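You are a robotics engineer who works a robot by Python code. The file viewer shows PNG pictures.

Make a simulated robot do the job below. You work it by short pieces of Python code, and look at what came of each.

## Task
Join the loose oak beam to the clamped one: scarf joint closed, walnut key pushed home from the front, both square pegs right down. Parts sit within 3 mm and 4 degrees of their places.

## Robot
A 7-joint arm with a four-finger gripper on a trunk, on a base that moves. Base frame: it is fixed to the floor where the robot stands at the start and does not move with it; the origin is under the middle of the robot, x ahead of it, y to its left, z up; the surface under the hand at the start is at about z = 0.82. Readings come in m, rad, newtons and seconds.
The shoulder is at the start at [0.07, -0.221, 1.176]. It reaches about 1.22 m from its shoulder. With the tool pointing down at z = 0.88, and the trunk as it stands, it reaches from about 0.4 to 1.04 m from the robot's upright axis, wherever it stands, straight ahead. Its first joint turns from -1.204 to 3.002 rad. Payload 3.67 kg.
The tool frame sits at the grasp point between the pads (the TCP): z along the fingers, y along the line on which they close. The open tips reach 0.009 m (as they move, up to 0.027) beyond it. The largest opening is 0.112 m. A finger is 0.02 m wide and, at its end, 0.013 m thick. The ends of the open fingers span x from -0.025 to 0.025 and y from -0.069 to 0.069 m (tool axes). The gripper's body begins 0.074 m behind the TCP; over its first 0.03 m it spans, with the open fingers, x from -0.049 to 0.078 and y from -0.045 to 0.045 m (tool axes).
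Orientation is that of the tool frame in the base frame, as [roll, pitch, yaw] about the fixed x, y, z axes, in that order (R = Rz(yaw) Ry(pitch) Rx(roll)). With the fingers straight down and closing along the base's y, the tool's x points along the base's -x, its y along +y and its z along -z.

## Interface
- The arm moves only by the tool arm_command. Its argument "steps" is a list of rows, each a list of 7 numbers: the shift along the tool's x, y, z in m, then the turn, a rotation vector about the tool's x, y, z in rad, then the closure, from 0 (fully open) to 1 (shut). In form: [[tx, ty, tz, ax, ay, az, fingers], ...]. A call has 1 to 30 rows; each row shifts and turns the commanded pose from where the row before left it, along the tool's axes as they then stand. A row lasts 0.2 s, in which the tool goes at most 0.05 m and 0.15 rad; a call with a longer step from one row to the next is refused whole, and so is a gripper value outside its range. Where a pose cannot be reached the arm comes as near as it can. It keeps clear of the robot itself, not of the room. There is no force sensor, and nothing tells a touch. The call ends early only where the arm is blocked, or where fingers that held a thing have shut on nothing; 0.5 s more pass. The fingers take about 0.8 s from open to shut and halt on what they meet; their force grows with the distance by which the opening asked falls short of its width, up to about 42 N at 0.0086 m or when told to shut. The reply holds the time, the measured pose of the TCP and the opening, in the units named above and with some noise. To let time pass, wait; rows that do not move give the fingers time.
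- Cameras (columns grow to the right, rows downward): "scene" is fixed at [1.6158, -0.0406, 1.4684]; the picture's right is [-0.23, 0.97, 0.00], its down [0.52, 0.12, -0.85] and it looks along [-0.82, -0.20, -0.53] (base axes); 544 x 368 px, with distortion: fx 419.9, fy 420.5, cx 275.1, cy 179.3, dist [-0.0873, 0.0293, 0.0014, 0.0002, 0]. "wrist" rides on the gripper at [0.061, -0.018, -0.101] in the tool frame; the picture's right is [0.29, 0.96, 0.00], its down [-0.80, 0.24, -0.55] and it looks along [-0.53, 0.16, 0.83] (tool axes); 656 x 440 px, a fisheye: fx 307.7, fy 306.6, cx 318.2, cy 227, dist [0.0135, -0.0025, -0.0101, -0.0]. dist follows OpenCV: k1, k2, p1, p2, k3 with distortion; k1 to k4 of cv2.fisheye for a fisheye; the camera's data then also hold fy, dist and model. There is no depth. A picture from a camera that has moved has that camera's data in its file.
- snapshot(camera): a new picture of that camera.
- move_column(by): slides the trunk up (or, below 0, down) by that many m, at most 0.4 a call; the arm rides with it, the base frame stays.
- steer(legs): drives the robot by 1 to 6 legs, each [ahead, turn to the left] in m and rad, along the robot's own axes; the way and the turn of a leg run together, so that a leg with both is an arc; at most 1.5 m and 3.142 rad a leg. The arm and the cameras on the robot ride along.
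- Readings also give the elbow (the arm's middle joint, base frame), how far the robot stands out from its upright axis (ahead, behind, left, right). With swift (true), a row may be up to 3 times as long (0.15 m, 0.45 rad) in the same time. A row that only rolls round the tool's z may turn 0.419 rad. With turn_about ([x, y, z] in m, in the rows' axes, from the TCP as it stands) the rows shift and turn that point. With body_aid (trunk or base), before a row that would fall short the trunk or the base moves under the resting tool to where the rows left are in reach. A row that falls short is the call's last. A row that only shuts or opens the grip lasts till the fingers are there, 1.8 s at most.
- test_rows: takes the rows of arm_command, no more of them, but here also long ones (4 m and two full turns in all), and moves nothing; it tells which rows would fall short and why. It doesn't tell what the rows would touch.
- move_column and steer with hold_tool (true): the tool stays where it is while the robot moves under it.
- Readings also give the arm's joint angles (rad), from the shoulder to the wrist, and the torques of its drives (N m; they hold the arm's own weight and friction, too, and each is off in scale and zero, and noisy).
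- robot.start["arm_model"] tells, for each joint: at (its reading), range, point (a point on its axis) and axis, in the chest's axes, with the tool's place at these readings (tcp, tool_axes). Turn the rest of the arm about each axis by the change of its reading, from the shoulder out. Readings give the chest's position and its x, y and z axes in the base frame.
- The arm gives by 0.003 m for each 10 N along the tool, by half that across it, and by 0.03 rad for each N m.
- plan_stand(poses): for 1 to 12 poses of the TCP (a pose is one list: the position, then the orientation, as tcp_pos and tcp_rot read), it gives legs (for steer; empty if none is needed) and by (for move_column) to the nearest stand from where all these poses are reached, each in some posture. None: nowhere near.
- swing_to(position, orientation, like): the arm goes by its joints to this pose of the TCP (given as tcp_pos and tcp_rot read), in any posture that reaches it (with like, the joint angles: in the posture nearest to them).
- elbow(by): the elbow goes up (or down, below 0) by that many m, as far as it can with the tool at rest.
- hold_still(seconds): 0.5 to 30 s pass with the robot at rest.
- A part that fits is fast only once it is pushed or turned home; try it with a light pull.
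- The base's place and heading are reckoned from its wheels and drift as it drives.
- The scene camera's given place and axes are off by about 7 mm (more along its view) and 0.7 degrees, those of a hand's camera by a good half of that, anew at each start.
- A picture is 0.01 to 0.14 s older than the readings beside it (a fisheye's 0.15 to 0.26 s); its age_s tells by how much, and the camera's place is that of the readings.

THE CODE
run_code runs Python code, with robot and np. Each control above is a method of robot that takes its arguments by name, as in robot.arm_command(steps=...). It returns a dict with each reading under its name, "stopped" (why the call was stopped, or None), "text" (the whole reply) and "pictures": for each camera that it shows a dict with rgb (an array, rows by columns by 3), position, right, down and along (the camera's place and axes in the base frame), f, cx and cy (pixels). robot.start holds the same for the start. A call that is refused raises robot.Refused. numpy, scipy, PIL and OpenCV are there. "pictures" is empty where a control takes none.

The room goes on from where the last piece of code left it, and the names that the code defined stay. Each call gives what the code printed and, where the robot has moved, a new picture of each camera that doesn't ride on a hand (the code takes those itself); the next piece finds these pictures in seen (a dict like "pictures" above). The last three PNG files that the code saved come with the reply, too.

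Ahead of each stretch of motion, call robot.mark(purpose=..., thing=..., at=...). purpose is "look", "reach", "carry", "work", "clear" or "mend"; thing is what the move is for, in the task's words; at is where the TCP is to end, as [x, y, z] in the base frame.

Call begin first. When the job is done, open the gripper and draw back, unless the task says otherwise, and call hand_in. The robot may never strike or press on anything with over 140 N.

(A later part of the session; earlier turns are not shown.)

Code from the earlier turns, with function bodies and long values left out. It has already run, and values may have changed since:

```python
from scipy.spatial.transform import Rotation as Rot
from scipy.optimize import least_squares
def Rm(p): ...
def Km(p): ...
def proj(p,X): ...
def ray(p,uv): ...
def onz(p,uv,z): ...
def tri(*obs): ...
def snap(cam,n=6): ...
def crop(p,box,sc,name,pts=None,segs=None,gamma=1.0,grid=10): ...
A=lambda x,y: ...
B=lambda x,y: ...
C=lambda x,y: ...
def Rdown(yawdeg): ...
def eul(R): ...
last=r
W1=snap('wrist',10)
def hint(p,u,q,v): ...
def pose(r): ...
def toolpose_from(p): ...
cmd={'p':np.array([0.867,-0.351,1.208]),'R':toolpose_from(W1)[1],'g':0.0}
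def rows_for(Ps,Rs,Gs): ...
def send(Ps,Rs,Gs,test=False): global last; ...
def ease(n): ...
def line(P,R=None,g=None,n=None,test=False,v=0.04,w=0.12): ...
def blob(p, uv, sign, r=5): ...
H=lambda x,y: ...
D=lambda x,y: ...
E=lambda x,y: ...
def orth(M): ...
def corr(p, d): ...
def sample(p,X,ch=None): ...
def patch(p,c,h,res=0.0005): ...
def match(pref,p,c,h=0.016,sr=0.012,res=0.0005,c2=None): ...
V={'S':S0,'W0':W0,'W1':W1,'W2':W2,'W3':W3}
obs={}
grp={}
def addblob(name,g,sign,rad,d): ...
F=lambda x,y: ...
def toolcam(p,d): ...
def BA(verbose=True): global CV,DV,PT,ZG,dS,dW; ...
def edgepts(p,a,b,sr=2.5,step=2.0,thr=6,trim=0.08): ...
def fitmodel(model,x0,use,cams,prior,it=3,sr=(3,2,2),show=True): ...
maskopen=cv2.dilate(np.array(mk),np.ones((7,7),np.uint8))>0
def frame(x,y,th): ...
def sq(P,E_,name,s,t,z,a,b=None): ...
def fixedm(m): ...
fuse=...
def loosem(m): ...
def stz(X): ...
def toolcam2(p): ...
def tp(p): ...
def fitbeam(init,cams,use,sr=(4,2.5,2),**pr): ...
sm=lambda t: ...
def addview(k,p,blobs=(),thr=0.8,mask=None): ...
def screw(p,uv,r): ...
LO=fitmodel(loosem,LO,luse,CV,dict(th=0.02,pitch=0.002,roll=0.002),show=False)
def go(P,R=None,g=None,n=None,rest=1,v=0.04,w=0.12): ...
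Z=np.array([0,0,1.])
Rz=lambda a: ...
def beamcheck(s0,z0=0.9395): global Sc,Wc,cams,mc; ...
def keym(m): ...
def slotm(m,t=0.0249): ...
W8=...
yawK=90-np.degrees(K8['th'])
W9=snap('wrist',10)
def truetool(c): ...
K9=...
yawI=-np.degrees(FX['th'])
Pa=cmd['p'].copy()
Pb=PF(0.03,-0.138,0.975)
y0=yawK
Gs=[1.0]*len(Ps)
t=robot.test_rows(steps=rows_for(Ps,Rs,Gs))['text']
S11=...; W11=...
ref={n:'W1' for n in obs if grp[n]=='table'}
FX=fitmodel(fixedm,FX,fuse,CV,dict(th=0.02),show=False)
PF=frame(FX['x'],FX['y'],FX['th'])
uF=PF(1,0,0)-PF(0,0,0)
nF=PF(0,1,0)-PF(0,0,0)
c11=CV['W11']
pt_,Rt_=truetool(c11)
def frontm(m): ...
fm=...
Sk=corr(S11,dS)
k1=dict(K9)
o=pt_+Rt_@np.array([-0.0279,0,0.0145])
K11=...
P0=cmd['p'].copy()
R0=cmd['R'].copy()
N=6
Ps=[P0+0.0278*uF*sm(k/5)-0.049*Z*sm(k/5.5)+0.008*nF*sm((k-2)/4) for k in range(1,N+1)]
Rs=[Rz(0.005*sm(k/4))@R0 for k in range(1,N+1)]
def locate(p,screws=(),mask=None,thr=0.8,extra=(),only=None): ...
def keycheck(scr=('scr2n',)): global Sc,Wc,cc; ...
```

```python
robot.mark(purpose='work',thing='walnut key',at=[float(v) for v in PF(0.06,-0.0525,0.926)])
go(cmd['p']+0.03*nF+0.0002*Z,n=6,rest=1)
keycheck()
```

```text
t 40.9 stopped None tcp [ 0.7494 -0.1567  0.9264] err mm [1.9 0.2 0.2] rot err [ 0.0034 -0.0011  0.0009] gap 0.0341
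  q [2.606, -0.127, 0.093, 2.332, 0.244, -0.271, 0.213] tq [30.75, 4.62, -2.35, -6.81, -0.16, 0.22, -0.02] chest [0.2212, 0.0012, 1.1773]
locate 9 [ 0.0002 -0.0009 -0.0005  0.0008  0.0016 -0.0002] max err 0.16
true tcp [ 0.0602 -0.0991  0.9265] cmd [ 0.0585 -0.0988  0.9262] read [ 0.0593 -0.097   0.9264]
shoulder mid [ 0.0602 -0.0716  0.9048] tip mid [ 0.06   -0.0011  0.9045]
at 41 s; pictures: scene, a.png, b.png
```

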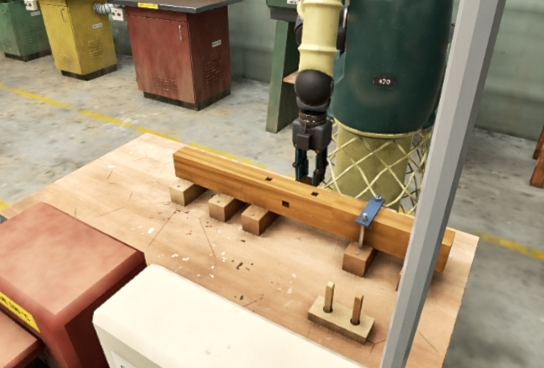

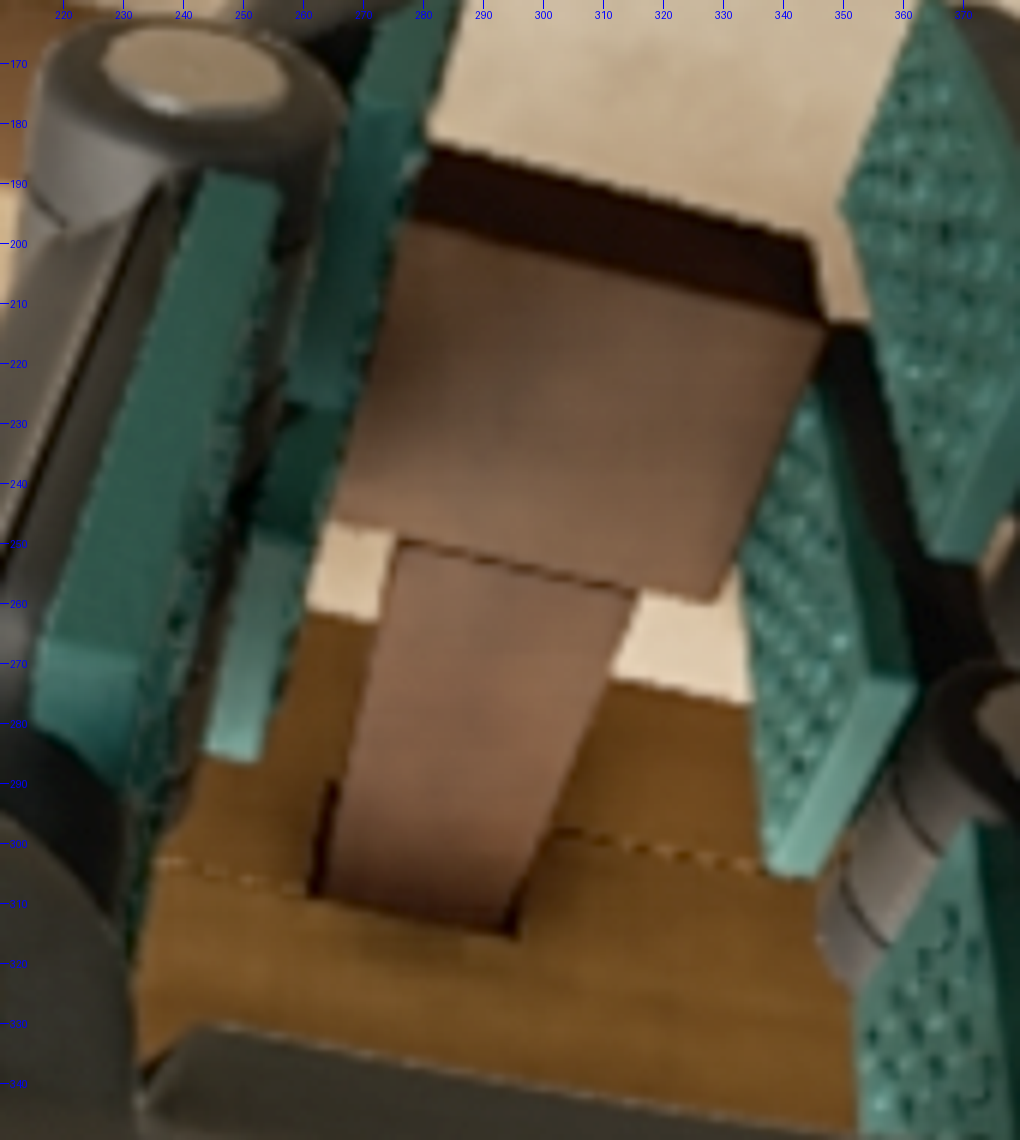

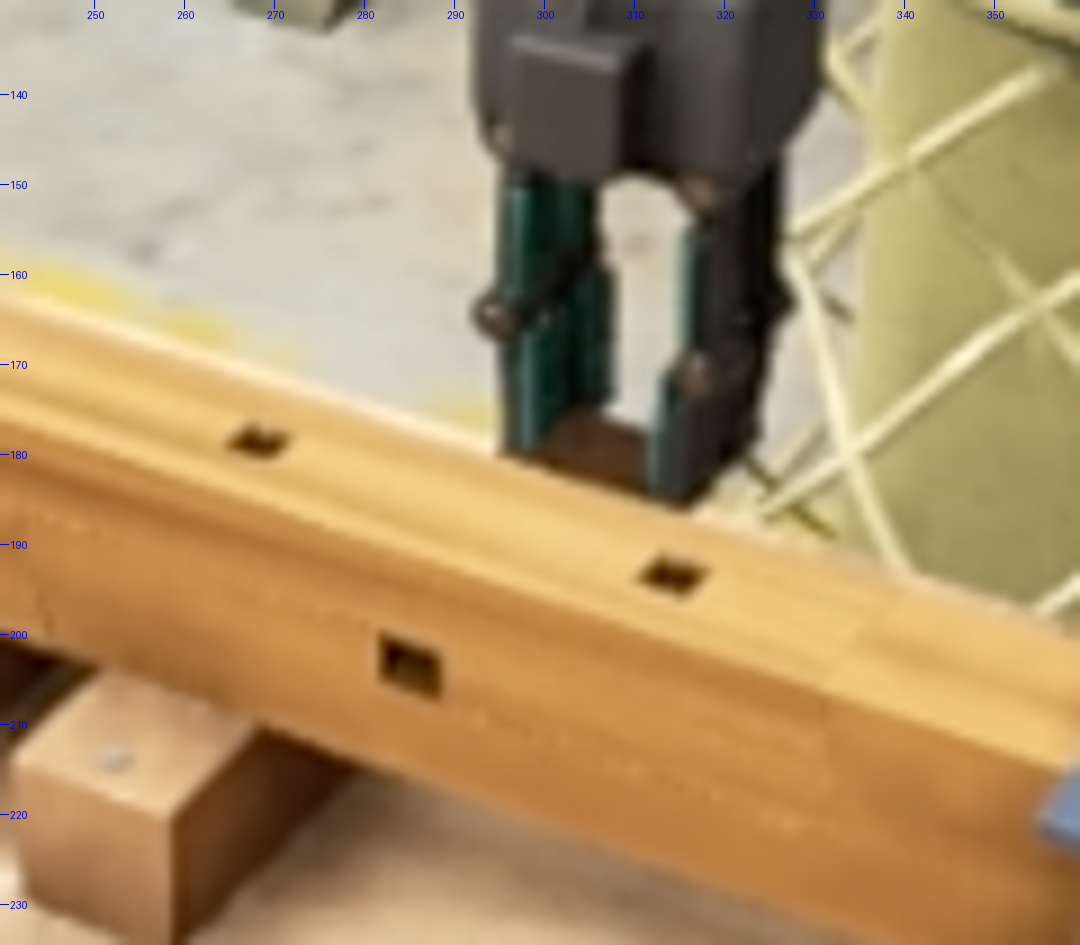

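```python
go(cmd['p']+0.039*nF-0.0003*Z,n=7,rest=2)
keycheck()
def loosecheck(Sx):
    h=PF(0,0,FX['zt']); c=corr(Sx,dS)
    m=dict(LO); m.update(x=h[0],y=h[1],z=h[2],th=FX['th'],pitch=0,roll=0,w=0.05,end=-0.279,d=0.12)
    q={k:1e-5 for k in m}; q.update(x=0.005,y=0.005,th=0.02)
    import io,contextlib
    with contextlib.redirect_stdout(io.StringIO()):
        m=fitmodel(loosem,m,{'S':['topaR','topbR','end','endvR','botaR']},{'S':c},q)
    print('loose beam',stz([m['x'],m['y'],m['z']]),round(m['th']-FX['th'],4))
loosecheck(S11); loosecheck(Sc)
```

```text
t 42.7 stopped None tcp [ 0.7833 -0.1686  0.927 ] err mm [-1.4  0.1  1.1] rot err [ 0.0034 -0.0011  0.0009] gap 0.0341
  q [2.574, -0.115, 0.058, 2.253, 0.225, -0.319, 0.199] tq [31.48, 3.77, -3.11, -7.49, -0.39, 0.44, -0.03] chest [0.2209, 0.0015, 1.1773]
locate 7 [ 0.0007 -0.0005  0.      0.0006  0.0009  0.0004] max err 0.22
true tcp [ 0.0601 -0.0594  0.9263] cmd [ 0.0585 -0.0598  0.9259] read [ 0.0582 -0.0611  0.927 ]
shoulder mid [ 0.0601 -0.0319  0.9047] tip mid [0.06   0.0386 0.9045]
loose beam [0.001  0.001  0.9389] 0.0
loose beam [0.0011 0.001  0.9389] 0.0001
at 43 s; pictures: scene, a.png, b.png
```

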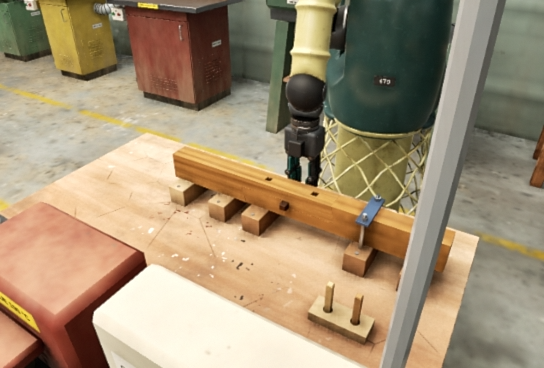

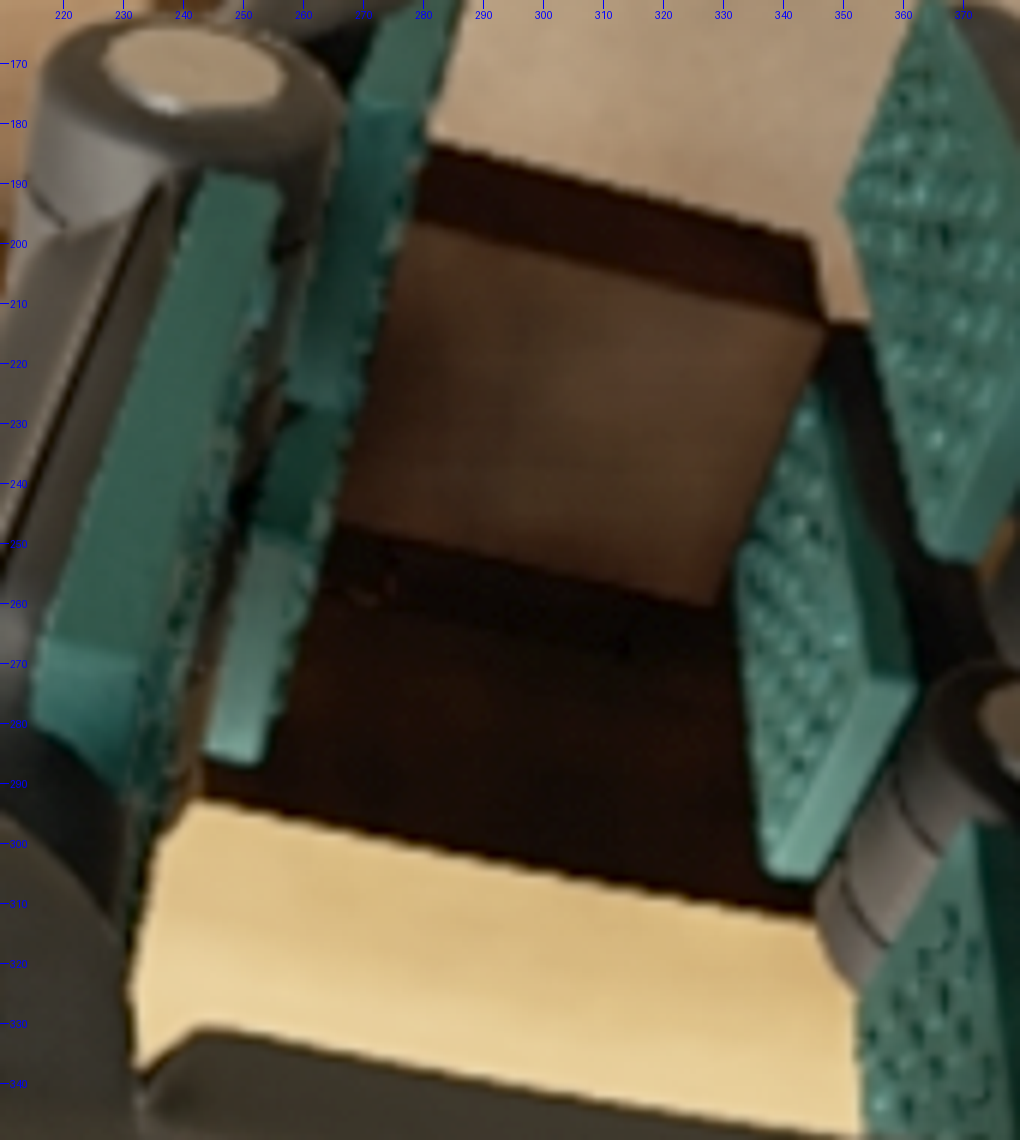

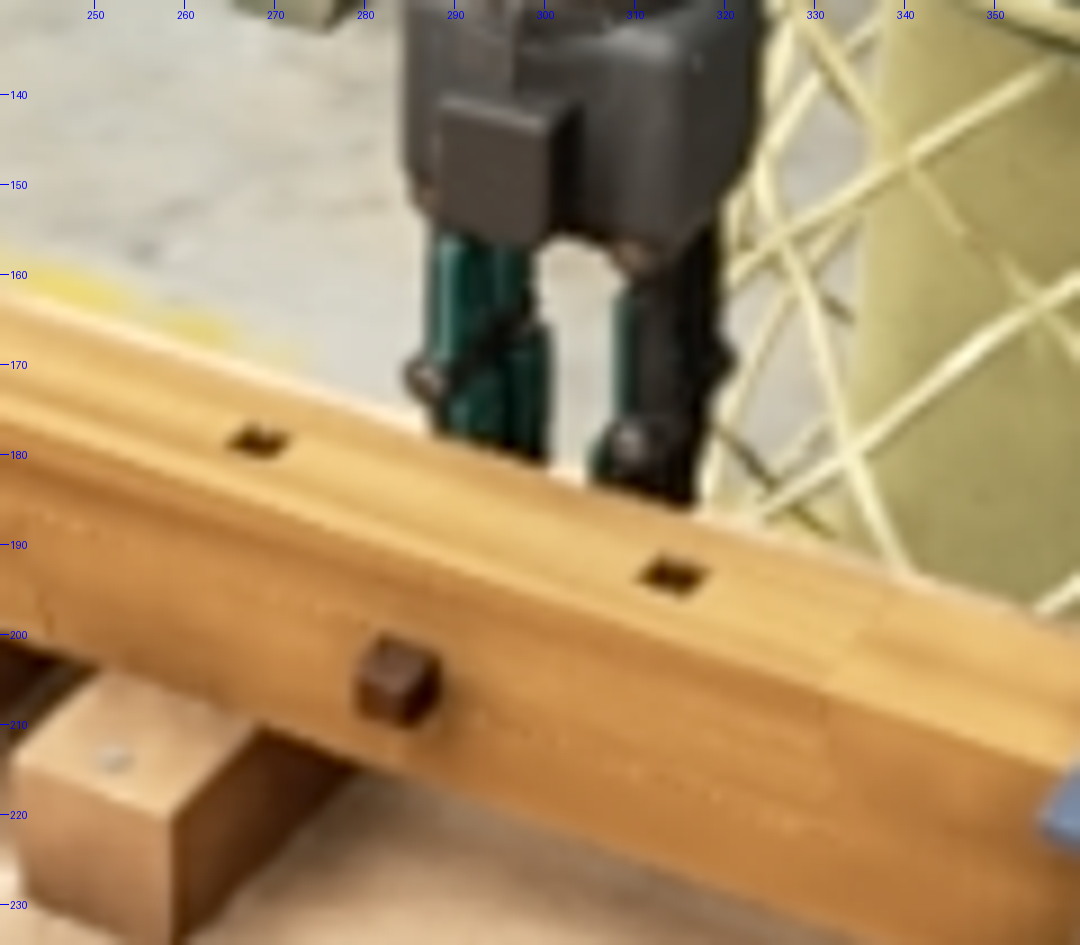

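```python
am=robot.start['arm_model']
def jac(r):
    q=np.array(r['joint angles'])-np.array(am['at']); pts=np.array(am['point']); ax=np.array(am['axis']); t=np.array(am['tcp'])
    for i in range(7):
        R=Rot.from_rotvec(ax[i]*q[i]).as_matrix()
        pts[i+1:]=(pts[i+1:]-pts[i])@R.T+pts[i]; ax[i+1:]=ax[i+1:]@R.T; t=R@(t-pts[i])+pts[i]
    return np.array([np.cross(ax[i],t-0.02*Z-pts[i]) for i in range(7)]),t
def force(r,r0):
    J,_=jac(r); w=1/np.array([2,2,1,1,0.15,0.15,0.1])
    f=np.linalg.lstsq(J*w[:,None],(np.array(r['joint torques'])-np.array(r0['joint torques']))*w,rcond=None)[0]
    return np.round([f@uF,f@nF,f[2]],1)
free=last
go(cmd['p']+0.0100*nF,n=5,rest=2)
print('force',force(last,free))
keycheck(); loosecheck(Sc)
crop(cc,(210,160,380,350),6,'a.png',gamma=0.45)
```

```text
t 44.2 stopped None tcp [ 0.7896 -0.1703  0.9262] err mm [-4.6  1.4  0.3] rot err [ 0.0046  0.0027 -0.0032] gap 0.0341
  q [2.566, -0.115, 0.051, 2.236, 0.225, -0.337, 0.201] tq [35.17, 4.26, -5.86, -14.71, -0.51, 3.19, -0.12] chest [0.2202, 0.0, 1.1762]
force [ 0.4 11.5  0.8]
locate 7 [-0.      0.0006  0.0012 -0.0012  0.0005 -0.001 ] max err 0.14
true tcp [ 0.0607 -0.0537  0.9268] cmd [ 0.0585 -0.0498  0.9259] read [ 0.0585 -0.0546  0.9262]
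shoulder mid [ 0.0606 -0.0262  0.9051] tip mid [0.0603 0.0443 0.9048]
loose beam [0.0011 0.001  0.9389] 0.0001
at 44 s; pictures: scene, b.png, a.png
```

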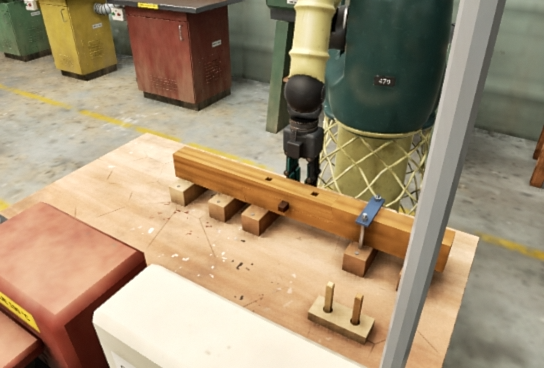

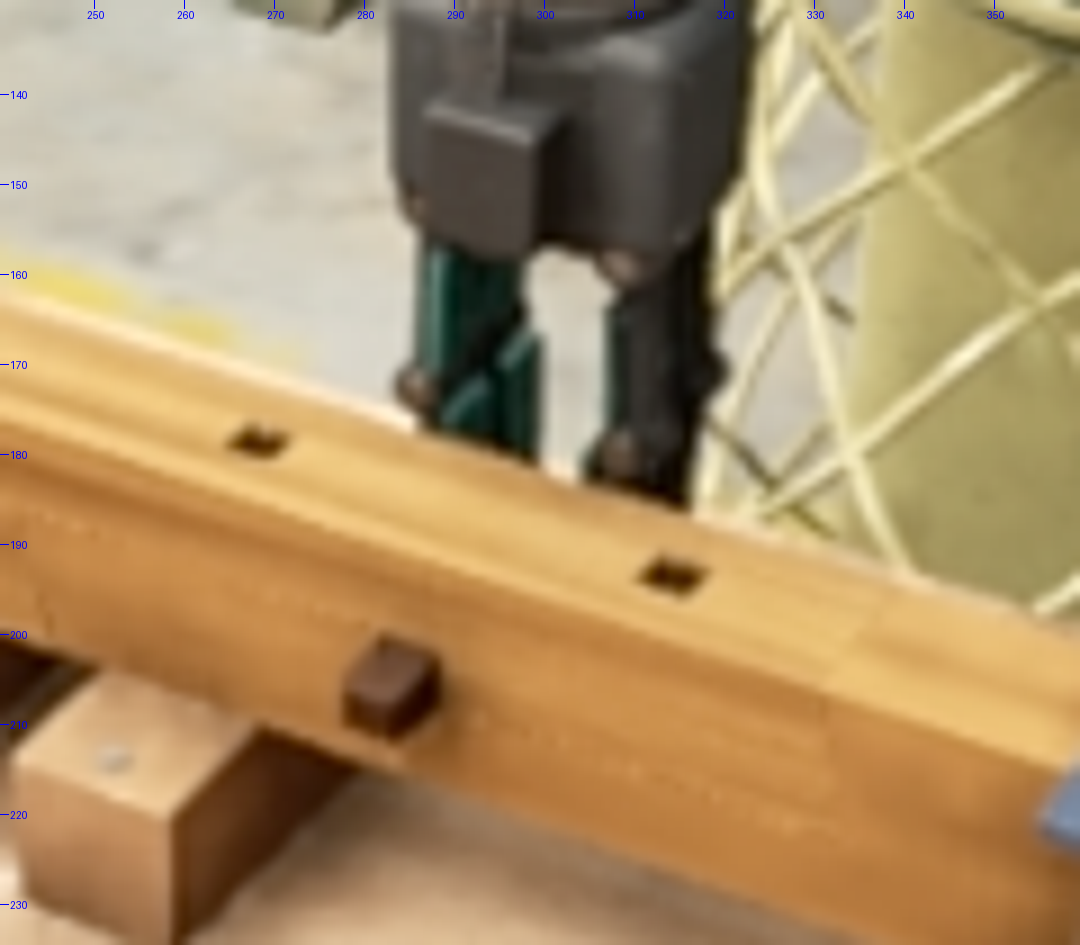

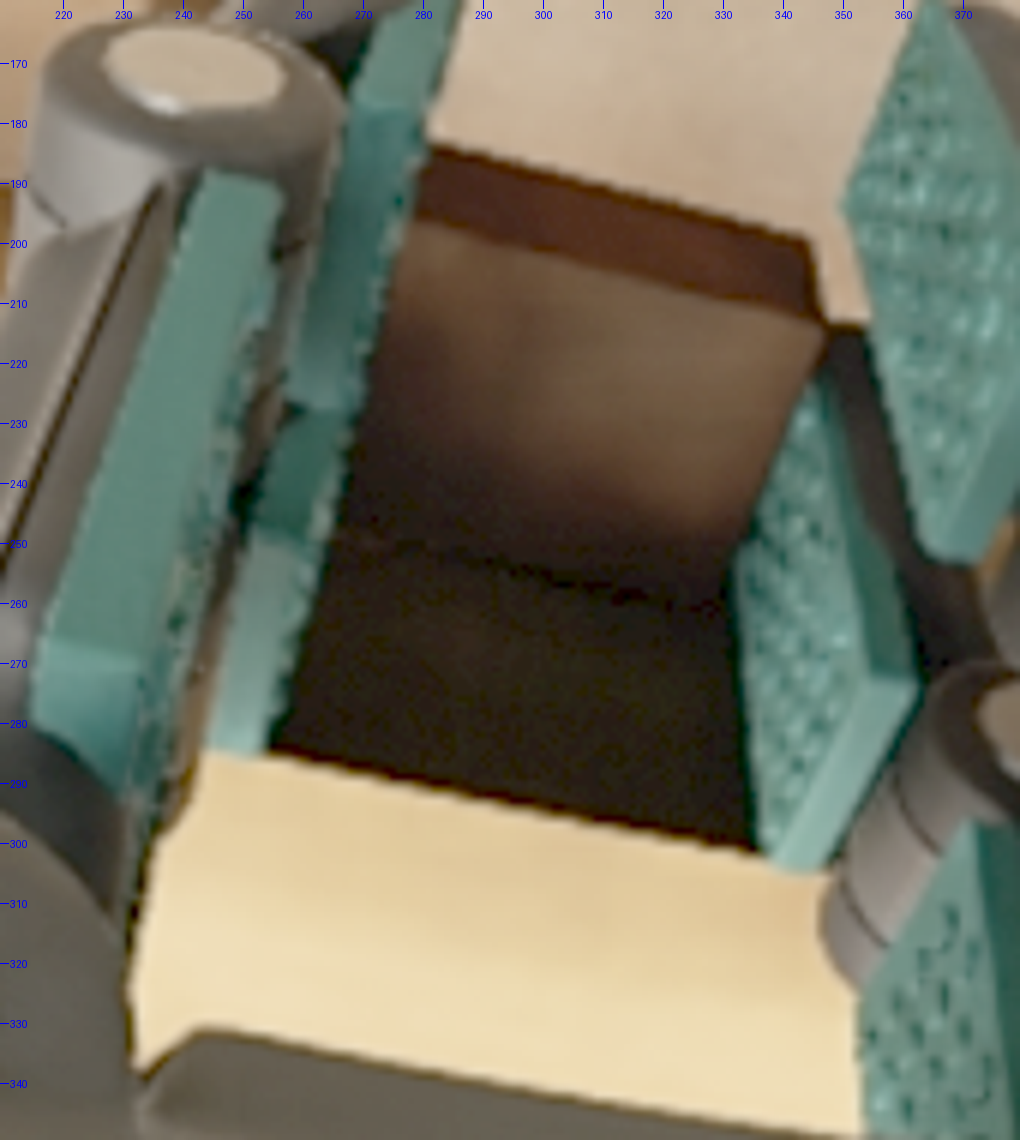

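```python
Sa=Sc; Wa=Wc
def tooledges(Wx):
    c=toolcam(Wx,dW)
    def mm(m): return {'edge':(np.array([m['e'],-0.010,-0.0125]),np.array([m['e'],0.012,-0.0125])),'end':(np.array([m['k'],-0.012,0.0288]),np.array([m['k'],0.012,0.0288]))}
    return fitmodel(mm,dict(e=-0.029,k=0.0017),{'W':['edge','end']},{'W':c},{},sr=(8,3,2),show=False)
tooledges(Wa)
go(cmd['p']+0.004*nF,n=2,rest=2)
print('force',force(last,free))
keycheck(); loosecheck(Sc); tooledges(Wc)
crop(cc,(210,160,380,350),6,'a.png',gamma=0.45)
```

```text
{'e': -0.0289, 'k': 0.0015}
t 45.1 stopped None tcp [ 0.79   -0.1704  0.9263] err mm [-8.   2.5  0.4] rot err [ 0.006   0.0138 -0.0002] gap 0.0341
  q [2.562, -0.112, 0.049, 2.229, 0.222, -0.351, 0.197] tq [37.17, 4.5, -10.06, -19.81, -0.97, 5.5, -0.01] chest [0.2193, 0.0015, 1.1762]
force [-3.1 21.9 -0.5]
locate 7 [ 0.      0.0004 -0.0004  0.0004  0.0009 -0.0027] max err 0.17
true tcp [ 0.0605 -0.0531  0.9267] cmd [ 0.0585 -0.0458  0.9259] read [ 0.0585 -0.0542  0.9263]
shoulder mid [ 0.0604 -0.0259  0.9047] tip mid [0.0604 0.0446 0.9037]
loose beam [0.0011 0.001  0.9389] 0.0002
{'e': -0.0285, 'k': 0.0017}
at 45 s; pictures: scene, b.png, a.png
```

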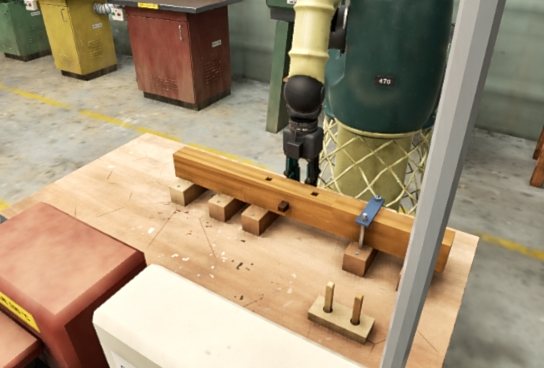

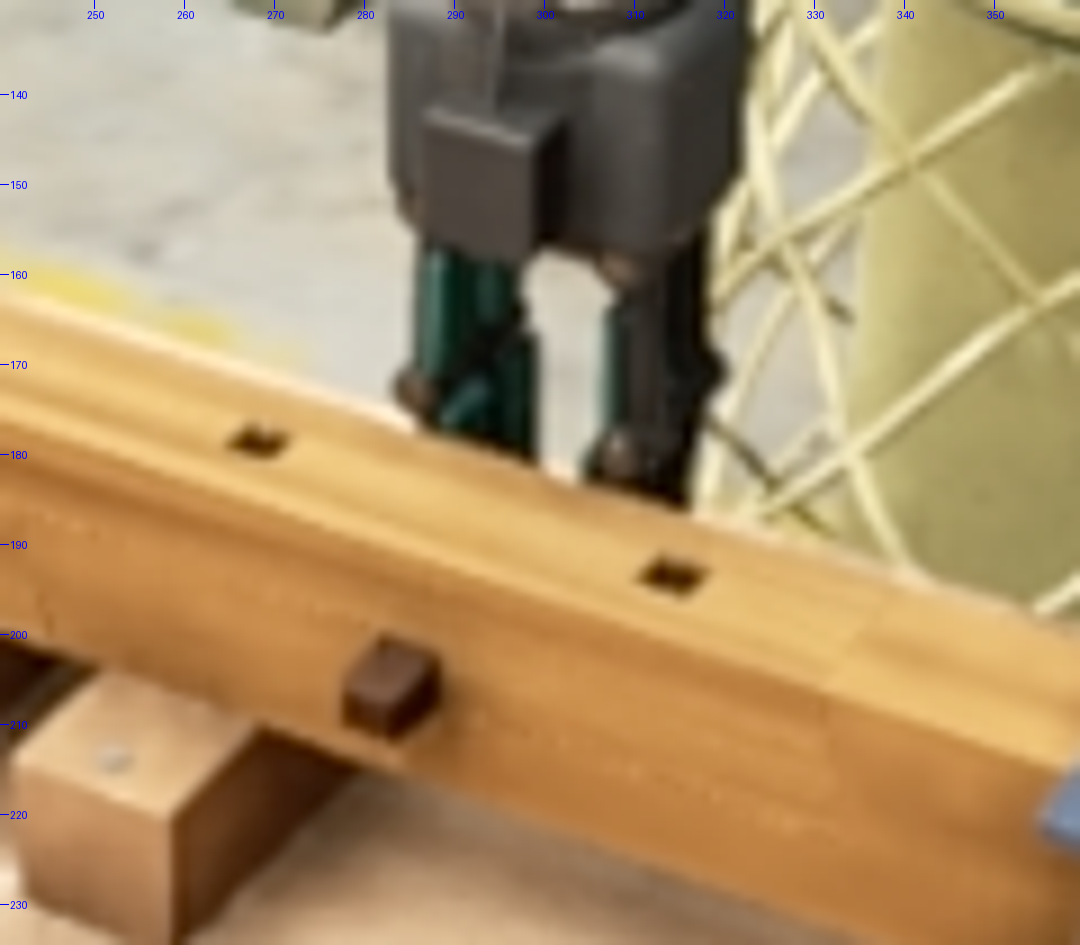

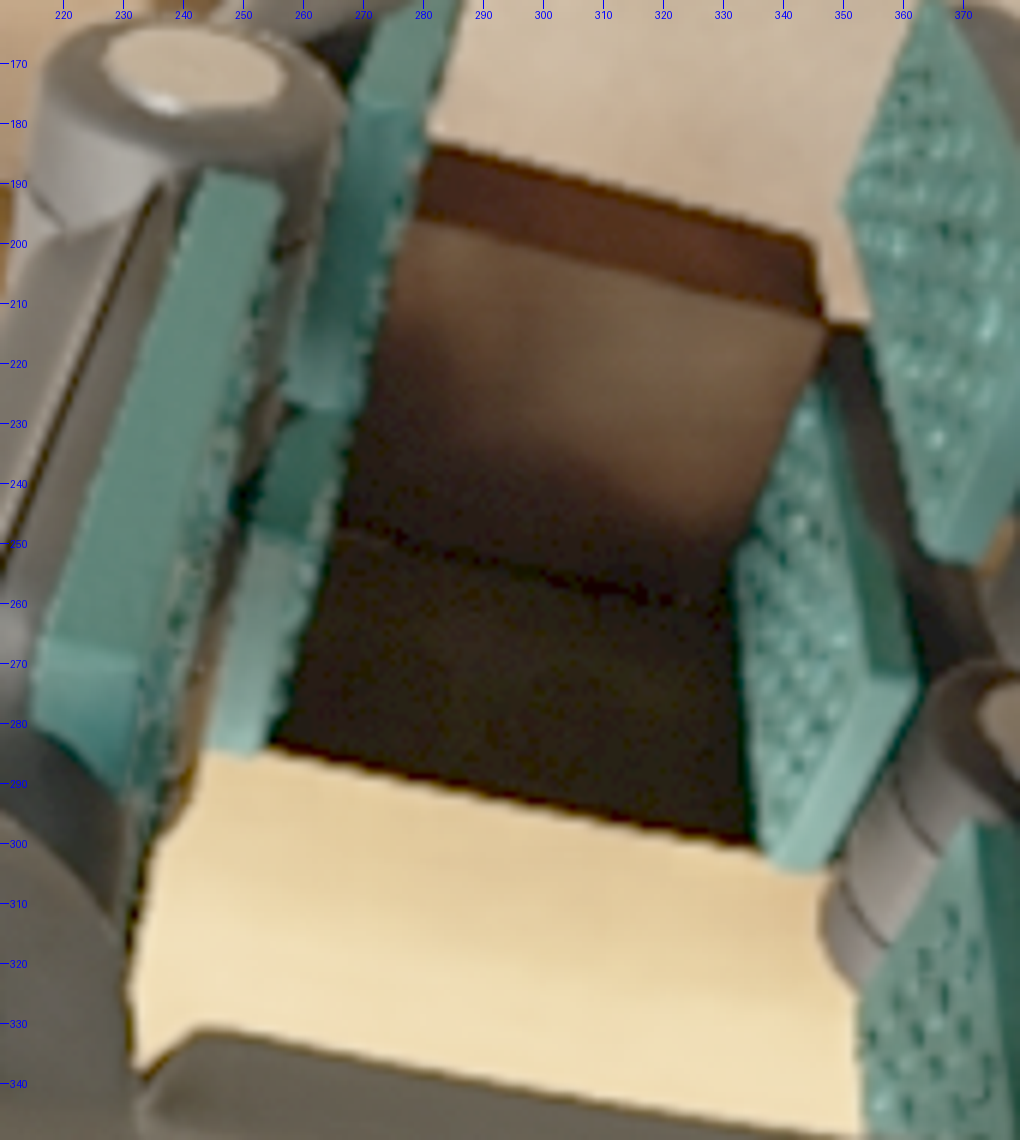

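```python
Shome=Sc
def keytip(Sx):
    def mm(m): return {'b':(PF(0.054,m['t'],0.8985),PF(0.065,m['t'],0.8985)),'l':(PF(0.053,m['t2'],0.899),PF(0.053,m['t2'],0.909))}
    return fitmodel(mm,dict(t=0.045,t2=0.045),{'S':['b','l']},{'S':corr(Sx,dS)},{},show=False)
keytip(Sa); keytip(Shome)
go(cmd['p']-0.0098*nF,n=4,rest=2)
print('force',force(last,free))
keycheck(); loosecheck(Sc); tooledges(Wc); keytip(Sc)
crop(cc,(210,160,380,350),6,'a.png',gamma=0.45)
```

```text
{'t': 0.0486, 't2': 0.0479}
{'t': 0.0485, 't2': 0.0482}
t 46.4 stopped None tcp [ 0.7893 -0.1703  0.9258] err mm [ 0.6 -0.3 -0.1] rot err [ 0.0025 -0.0039  0.0009] gap 0.0341
  q [2.569, -0.119, 0.052, 2.243, 0.223, -0.326, 0.199] tq [33.39, 3.86, -2.99, -6.17, -0.25, -0.02, 0.01] chest [0.2213, -0.0006, 1.177]
force [ 0.2 -2.1  3.2]
locate 7 [ 0.0004  0.0005 -0.     -0.0008  0.0008  0.0011] max err 0.16
true tcp [ 0.0605 -0.0537  0.9262] cmd [ 0.0585 -0.0556  0.9259] read [ 0.0584 -0.0549  0.9258]
shoulder mid [ 0.0605 -0.0261  0.9047] tip mid [0.0605 0.0444 0.9046]
loose beam [0.001  0.001  0.9389] 0.0001
{'e': -0.0295, 'k': 0.0017}
{'t': 0.0467, 't2': 0.0478}
at 46 s; pictures: scene, b.png, a.png
```

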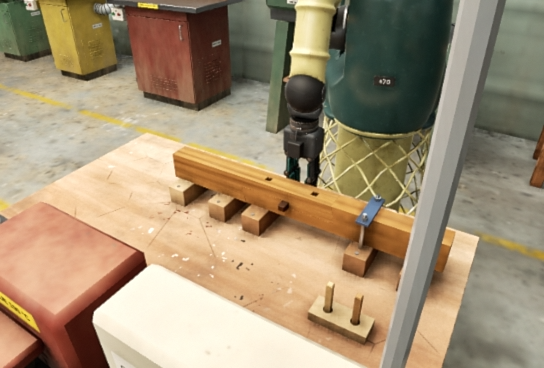

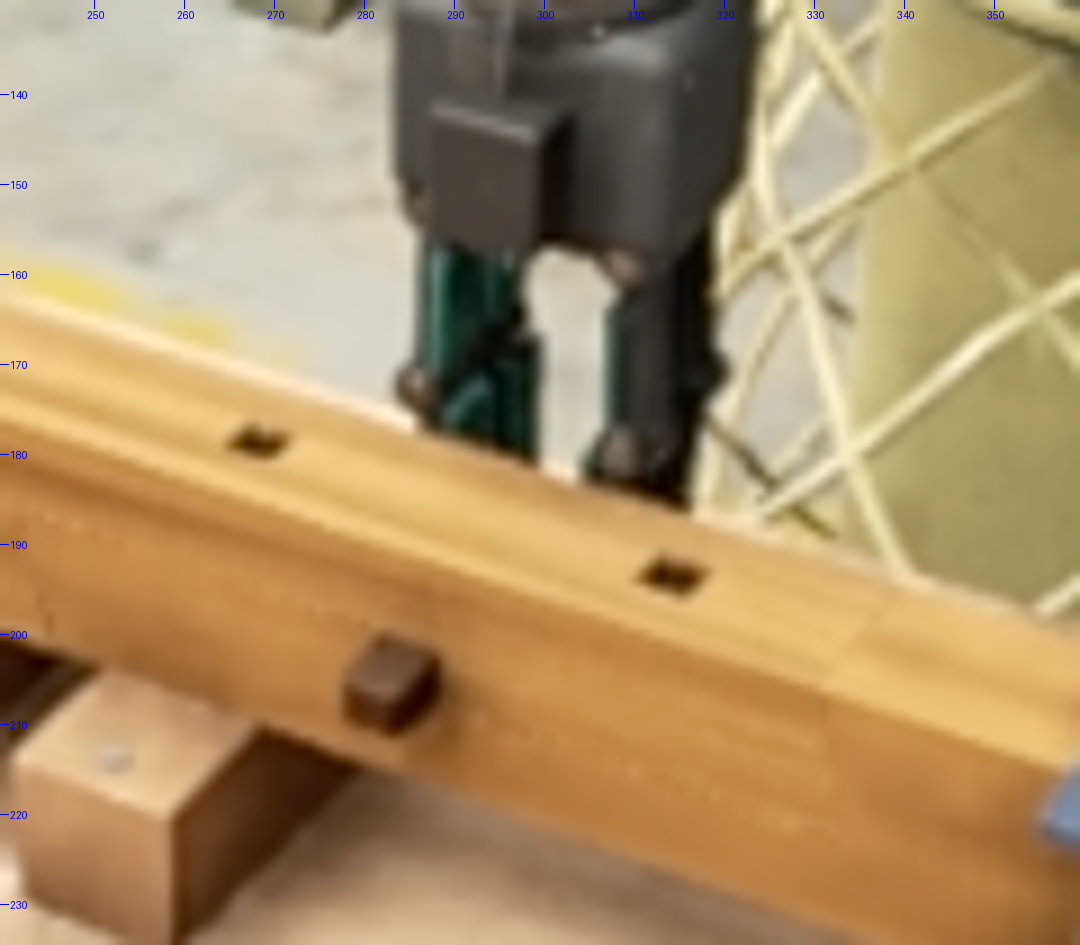

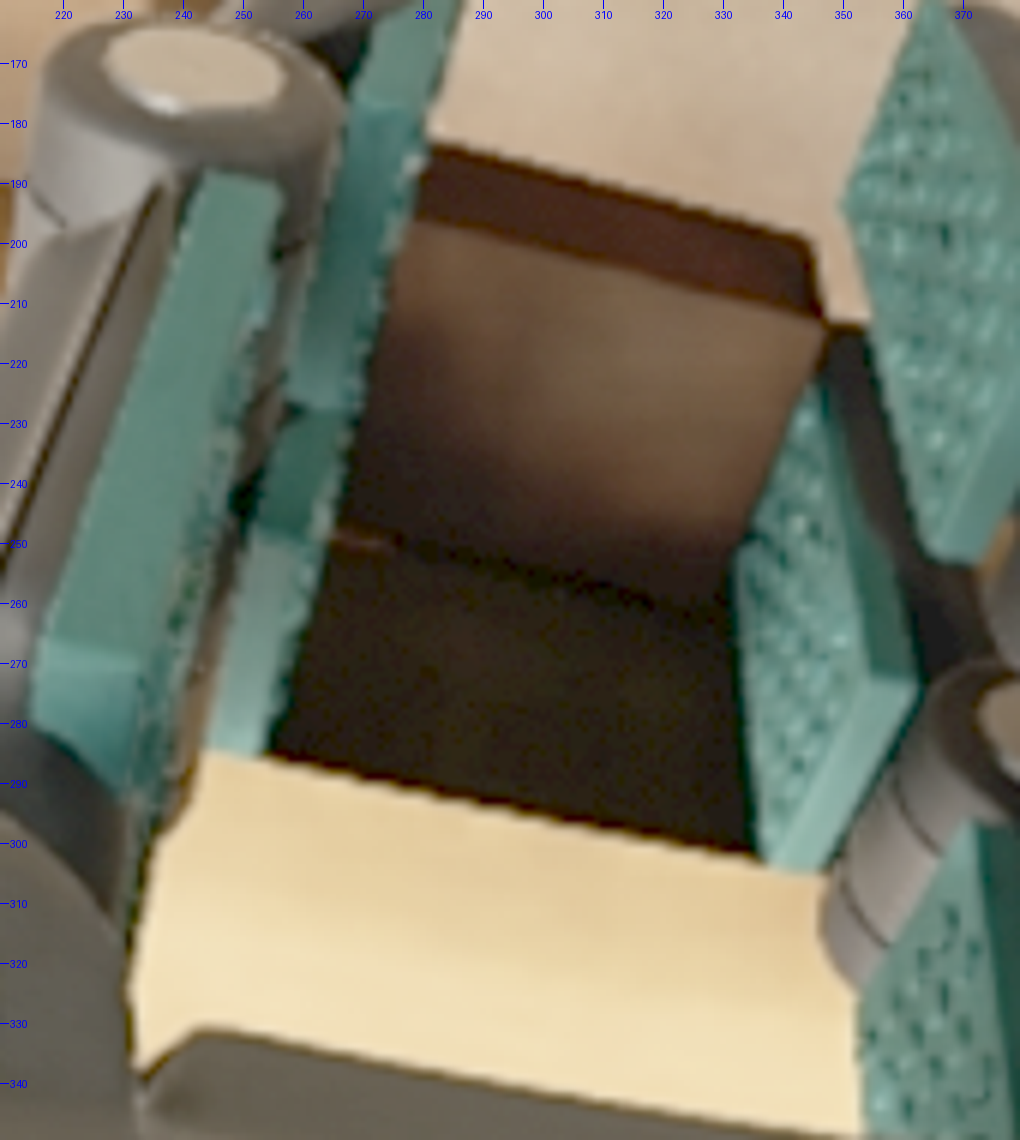

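```python
go(cmd['p']-0.002*nF,n=2,rest=1)
print('force',force(last,free))
keycheck(); loosecheck(Sc); tooledges(Wc); keytip(Sc)
crop(cc,(210,160,380,350),6,'a.png',gamma=0.45)
```

```text
t 47.1 stopped None tcp [ 0.7888 -0.169   0.925 ] err mm [ 2.   0.4 -0.9] rot err [ 0.0025 -0.0039  0.0009] gap 0.0341
  q [2.571, -0.119, 0.054, 2.246, 0.223, -0.323, 0.201] tq [33.07, 4.04, -2.8, -6.12, -0.13, -0.12, 0.07] chest [0.2212, -0.0005, 1.177]
force [ 1.  -2.7  3.1]
locate 7 [ 0.0004  0.0016  0.0014 -0.0016 -0.0007  0.0015] max err 0.21
true tcp [ 0.0604 -0.0554  0.9262] cmd [ 0.0585 -0.0576  0.9259] read [ 0.0595 -0.0558  0.925 ]
shoulder mid [ 0.0603 -0.0278  0.9047] tip mid [0.0603 0.0427 0.9049]
loose beam [0.0011 0.001  0.9389] 0.0001
{'e': -0.0311, 'k': 0.0017}
{'t': 0.0447, 't2': 0.045}
at 47 s; pictures: scene, b.png, a.png
```

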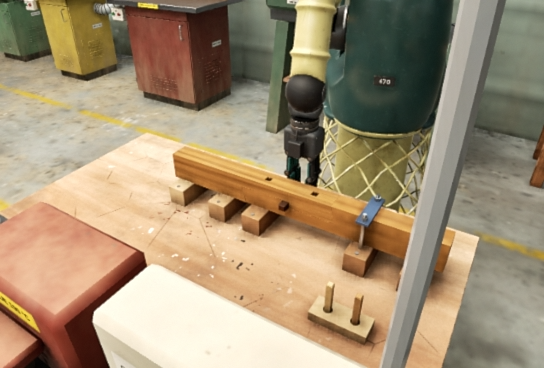

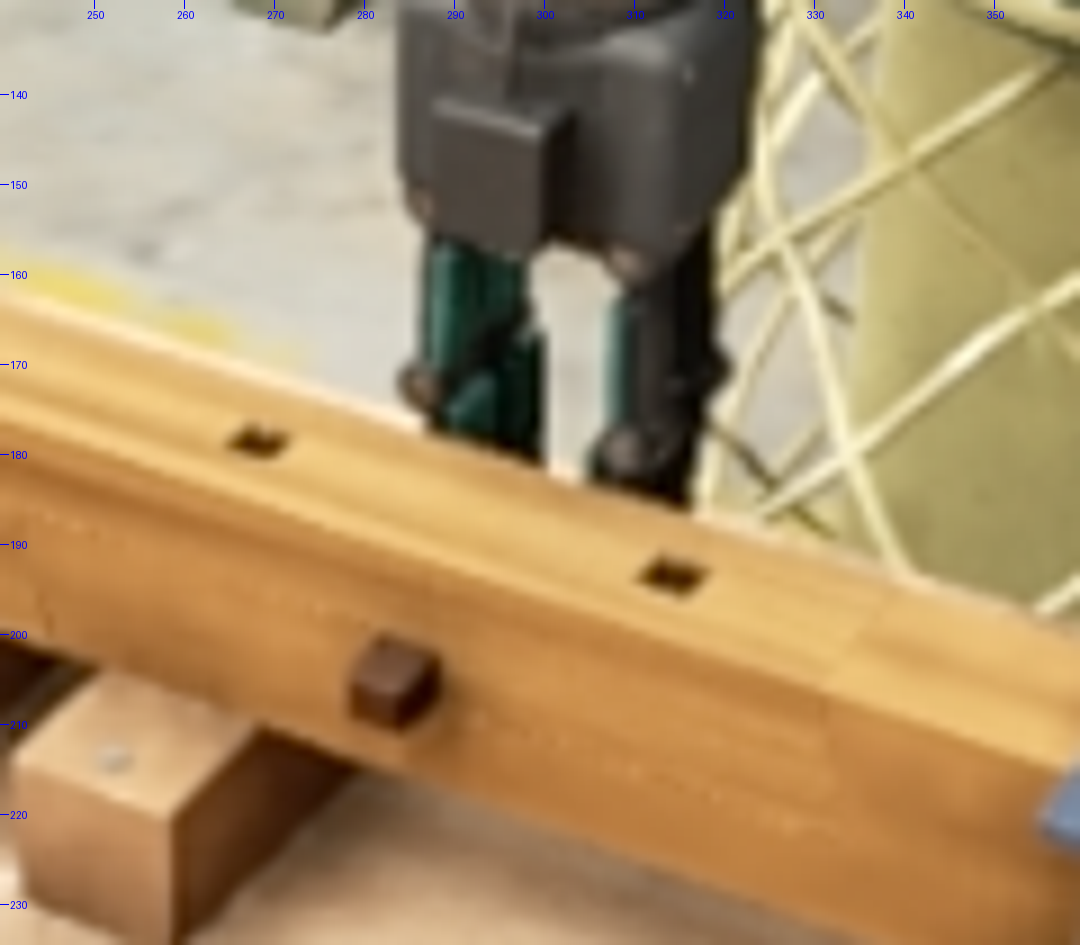

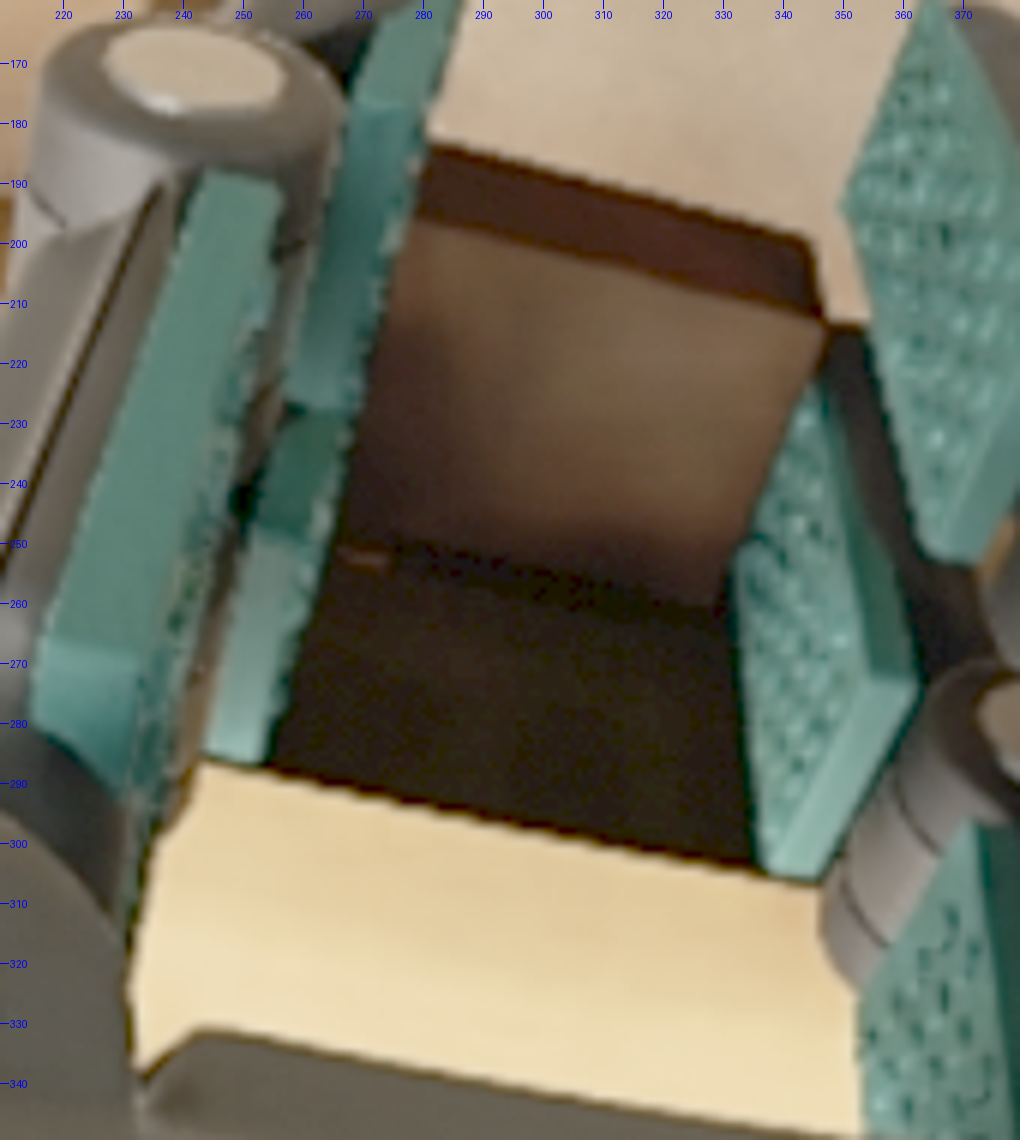

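```python
P0=cmd['p'].copy(); t0=stz(P0)[1]
ts=[-0.061,-0.065,-0.064,-0.059,-0.054,-0.050,-0.046,-0.043,-0.0405,-0.0395,-0.0395,-0.0395]
send([P0+(t-t0)*nF for t in ts],[cmd['R']]*len(ts),[1.0]*len(ts))
print('force',force(last,free))
keycheck(); loosecheck(Sc); tooledges(Wc); keytip(Sc)
crop(cc,(210,160,380,350),6,'a.png',gamma=0.45)
```

```text
t 49.6 stopped None tcp [ 0.7934 -0.1708  0.9265] err mm [-10.6   4.    0.6] rot err [0.0091 0.0276 0.0018] gap 0.0341
  q [2.555, -0.11, 0.045, 2.215, 0.218, -0.37, 0.197] tq [40.0, 4.91, -12.43, -24.79, -1.09, 7.65, 0.0] chest [0.2182, 0.0006, 1.1757]
force [-3.  30.9 -1. ]
locate 8 [ 0.0005  0.      0.001  -0.0005  0.0025 -0.0004] max err 0.22
true tcp [ 0.0606 -0.0502  0.9264] cmd [ 0.0585 -0.0395  0.9259] read [ 0.0591 -0.0508  0.9265]
shoulder mid [ 0.0605 -0.0232  0.9041] tip mid [0.0605 0.0473 0.9021]
loose beam [0.001  0.001  0.9389] 0.0003
{'e': -0.026, 'k': 0.004}
{'t': 0.0485, 't2': 0.0482}
at 50 s; pictures: scene, b.png, a.png
```

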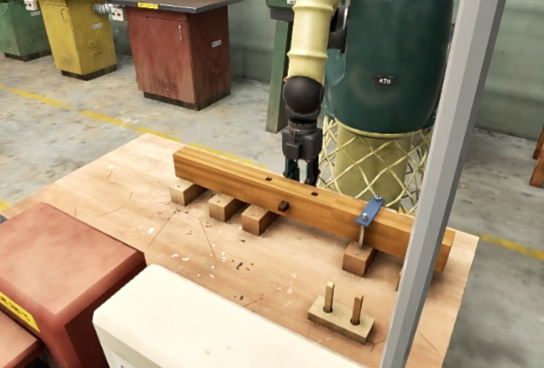

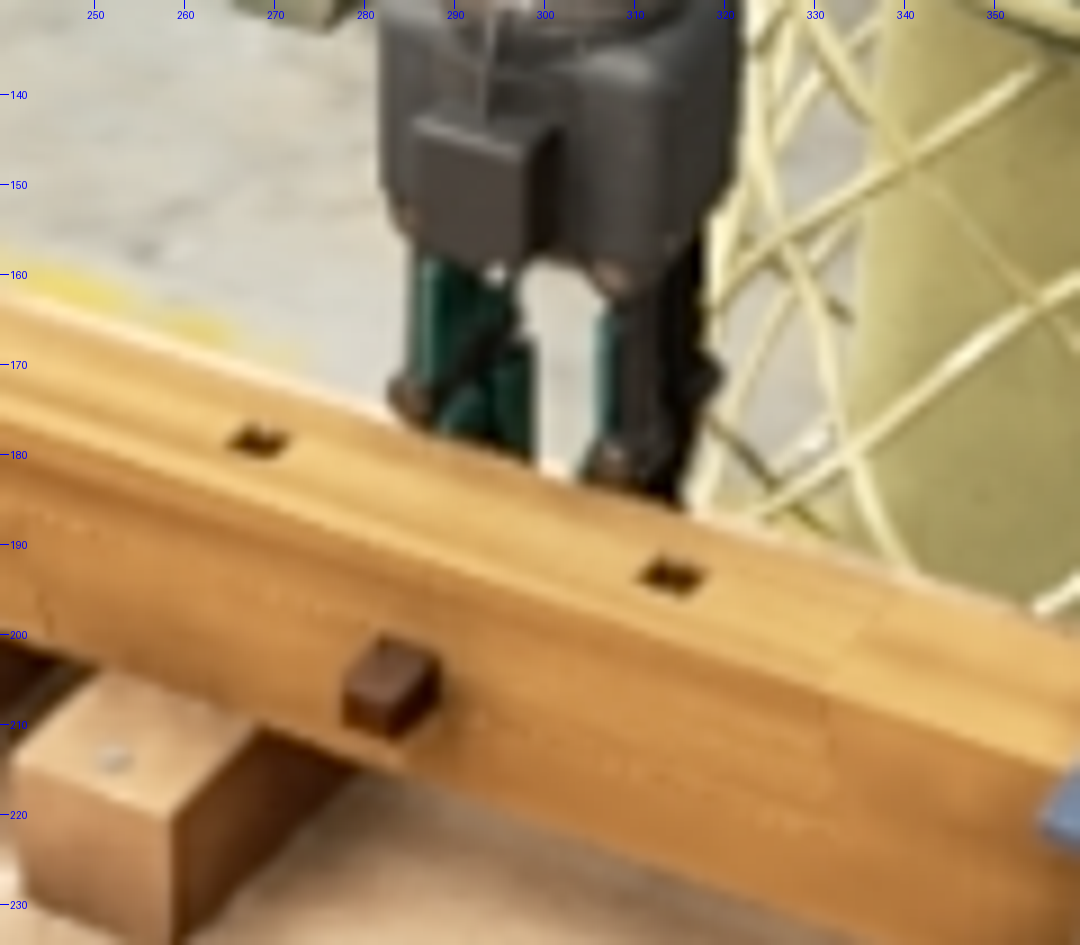

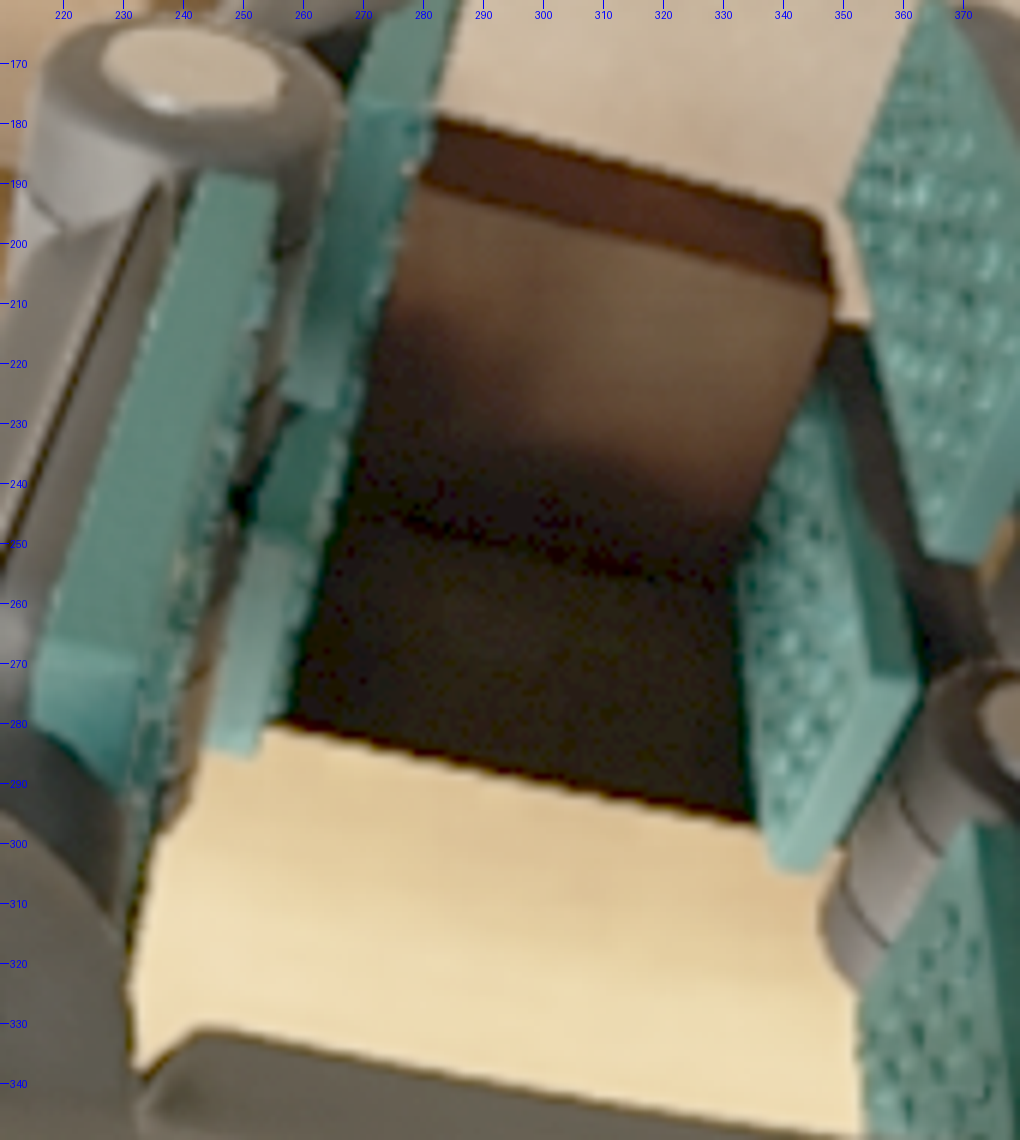

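```python
go(cmd['p']-0.0155*nF,n=5,rest=2)
print('force',force(last,free))
keycheck(); loosecheck(Sc); tooledges(Wc); keytip(Sc)
crop(cc,(210,160,380,350),6,'a.png',gamma=0.45)
```

```text
t 51.1 stopped None tcp [ 0.791  -0.1697  0.9265] err mm [1.8 0.5 0.6] rot err [0.0021 0.0014 0.0029] gap 0.0341
  q [2.567, -0.117, 0.052, 2.239, 0.22, -0.33, 0.199] tq [32.72, 3.81, -3.04, -5.74, -0.16, -0.23, 0.12] chest [0.2214, 0.0002, 1.1765]
force [ 0.4 -3.   2.8]
locate 7 [-0.0002  0.001   0.0009 -0.0017  0.0009 -0.0006] max err 0.17
true tcp [ 0.0609 -0.0517  0.9259] cmd [ 0.0585 -0.055   0.9259] read [ 0.0595 -0.0535  0.9265]
shoulder mid [ 0.0608 -0.0242  0.9043] tip mid [0.0609 0.0463 0.9042]
loose beam [ 0.0006 -0.0012  0.9389] -0.0063
{'e': -0.0271, 'k': 0.0041}
{'t': 0.0442, 't2': 0.0449}
at 51 s; pictures: scene, b.png, a.png
```

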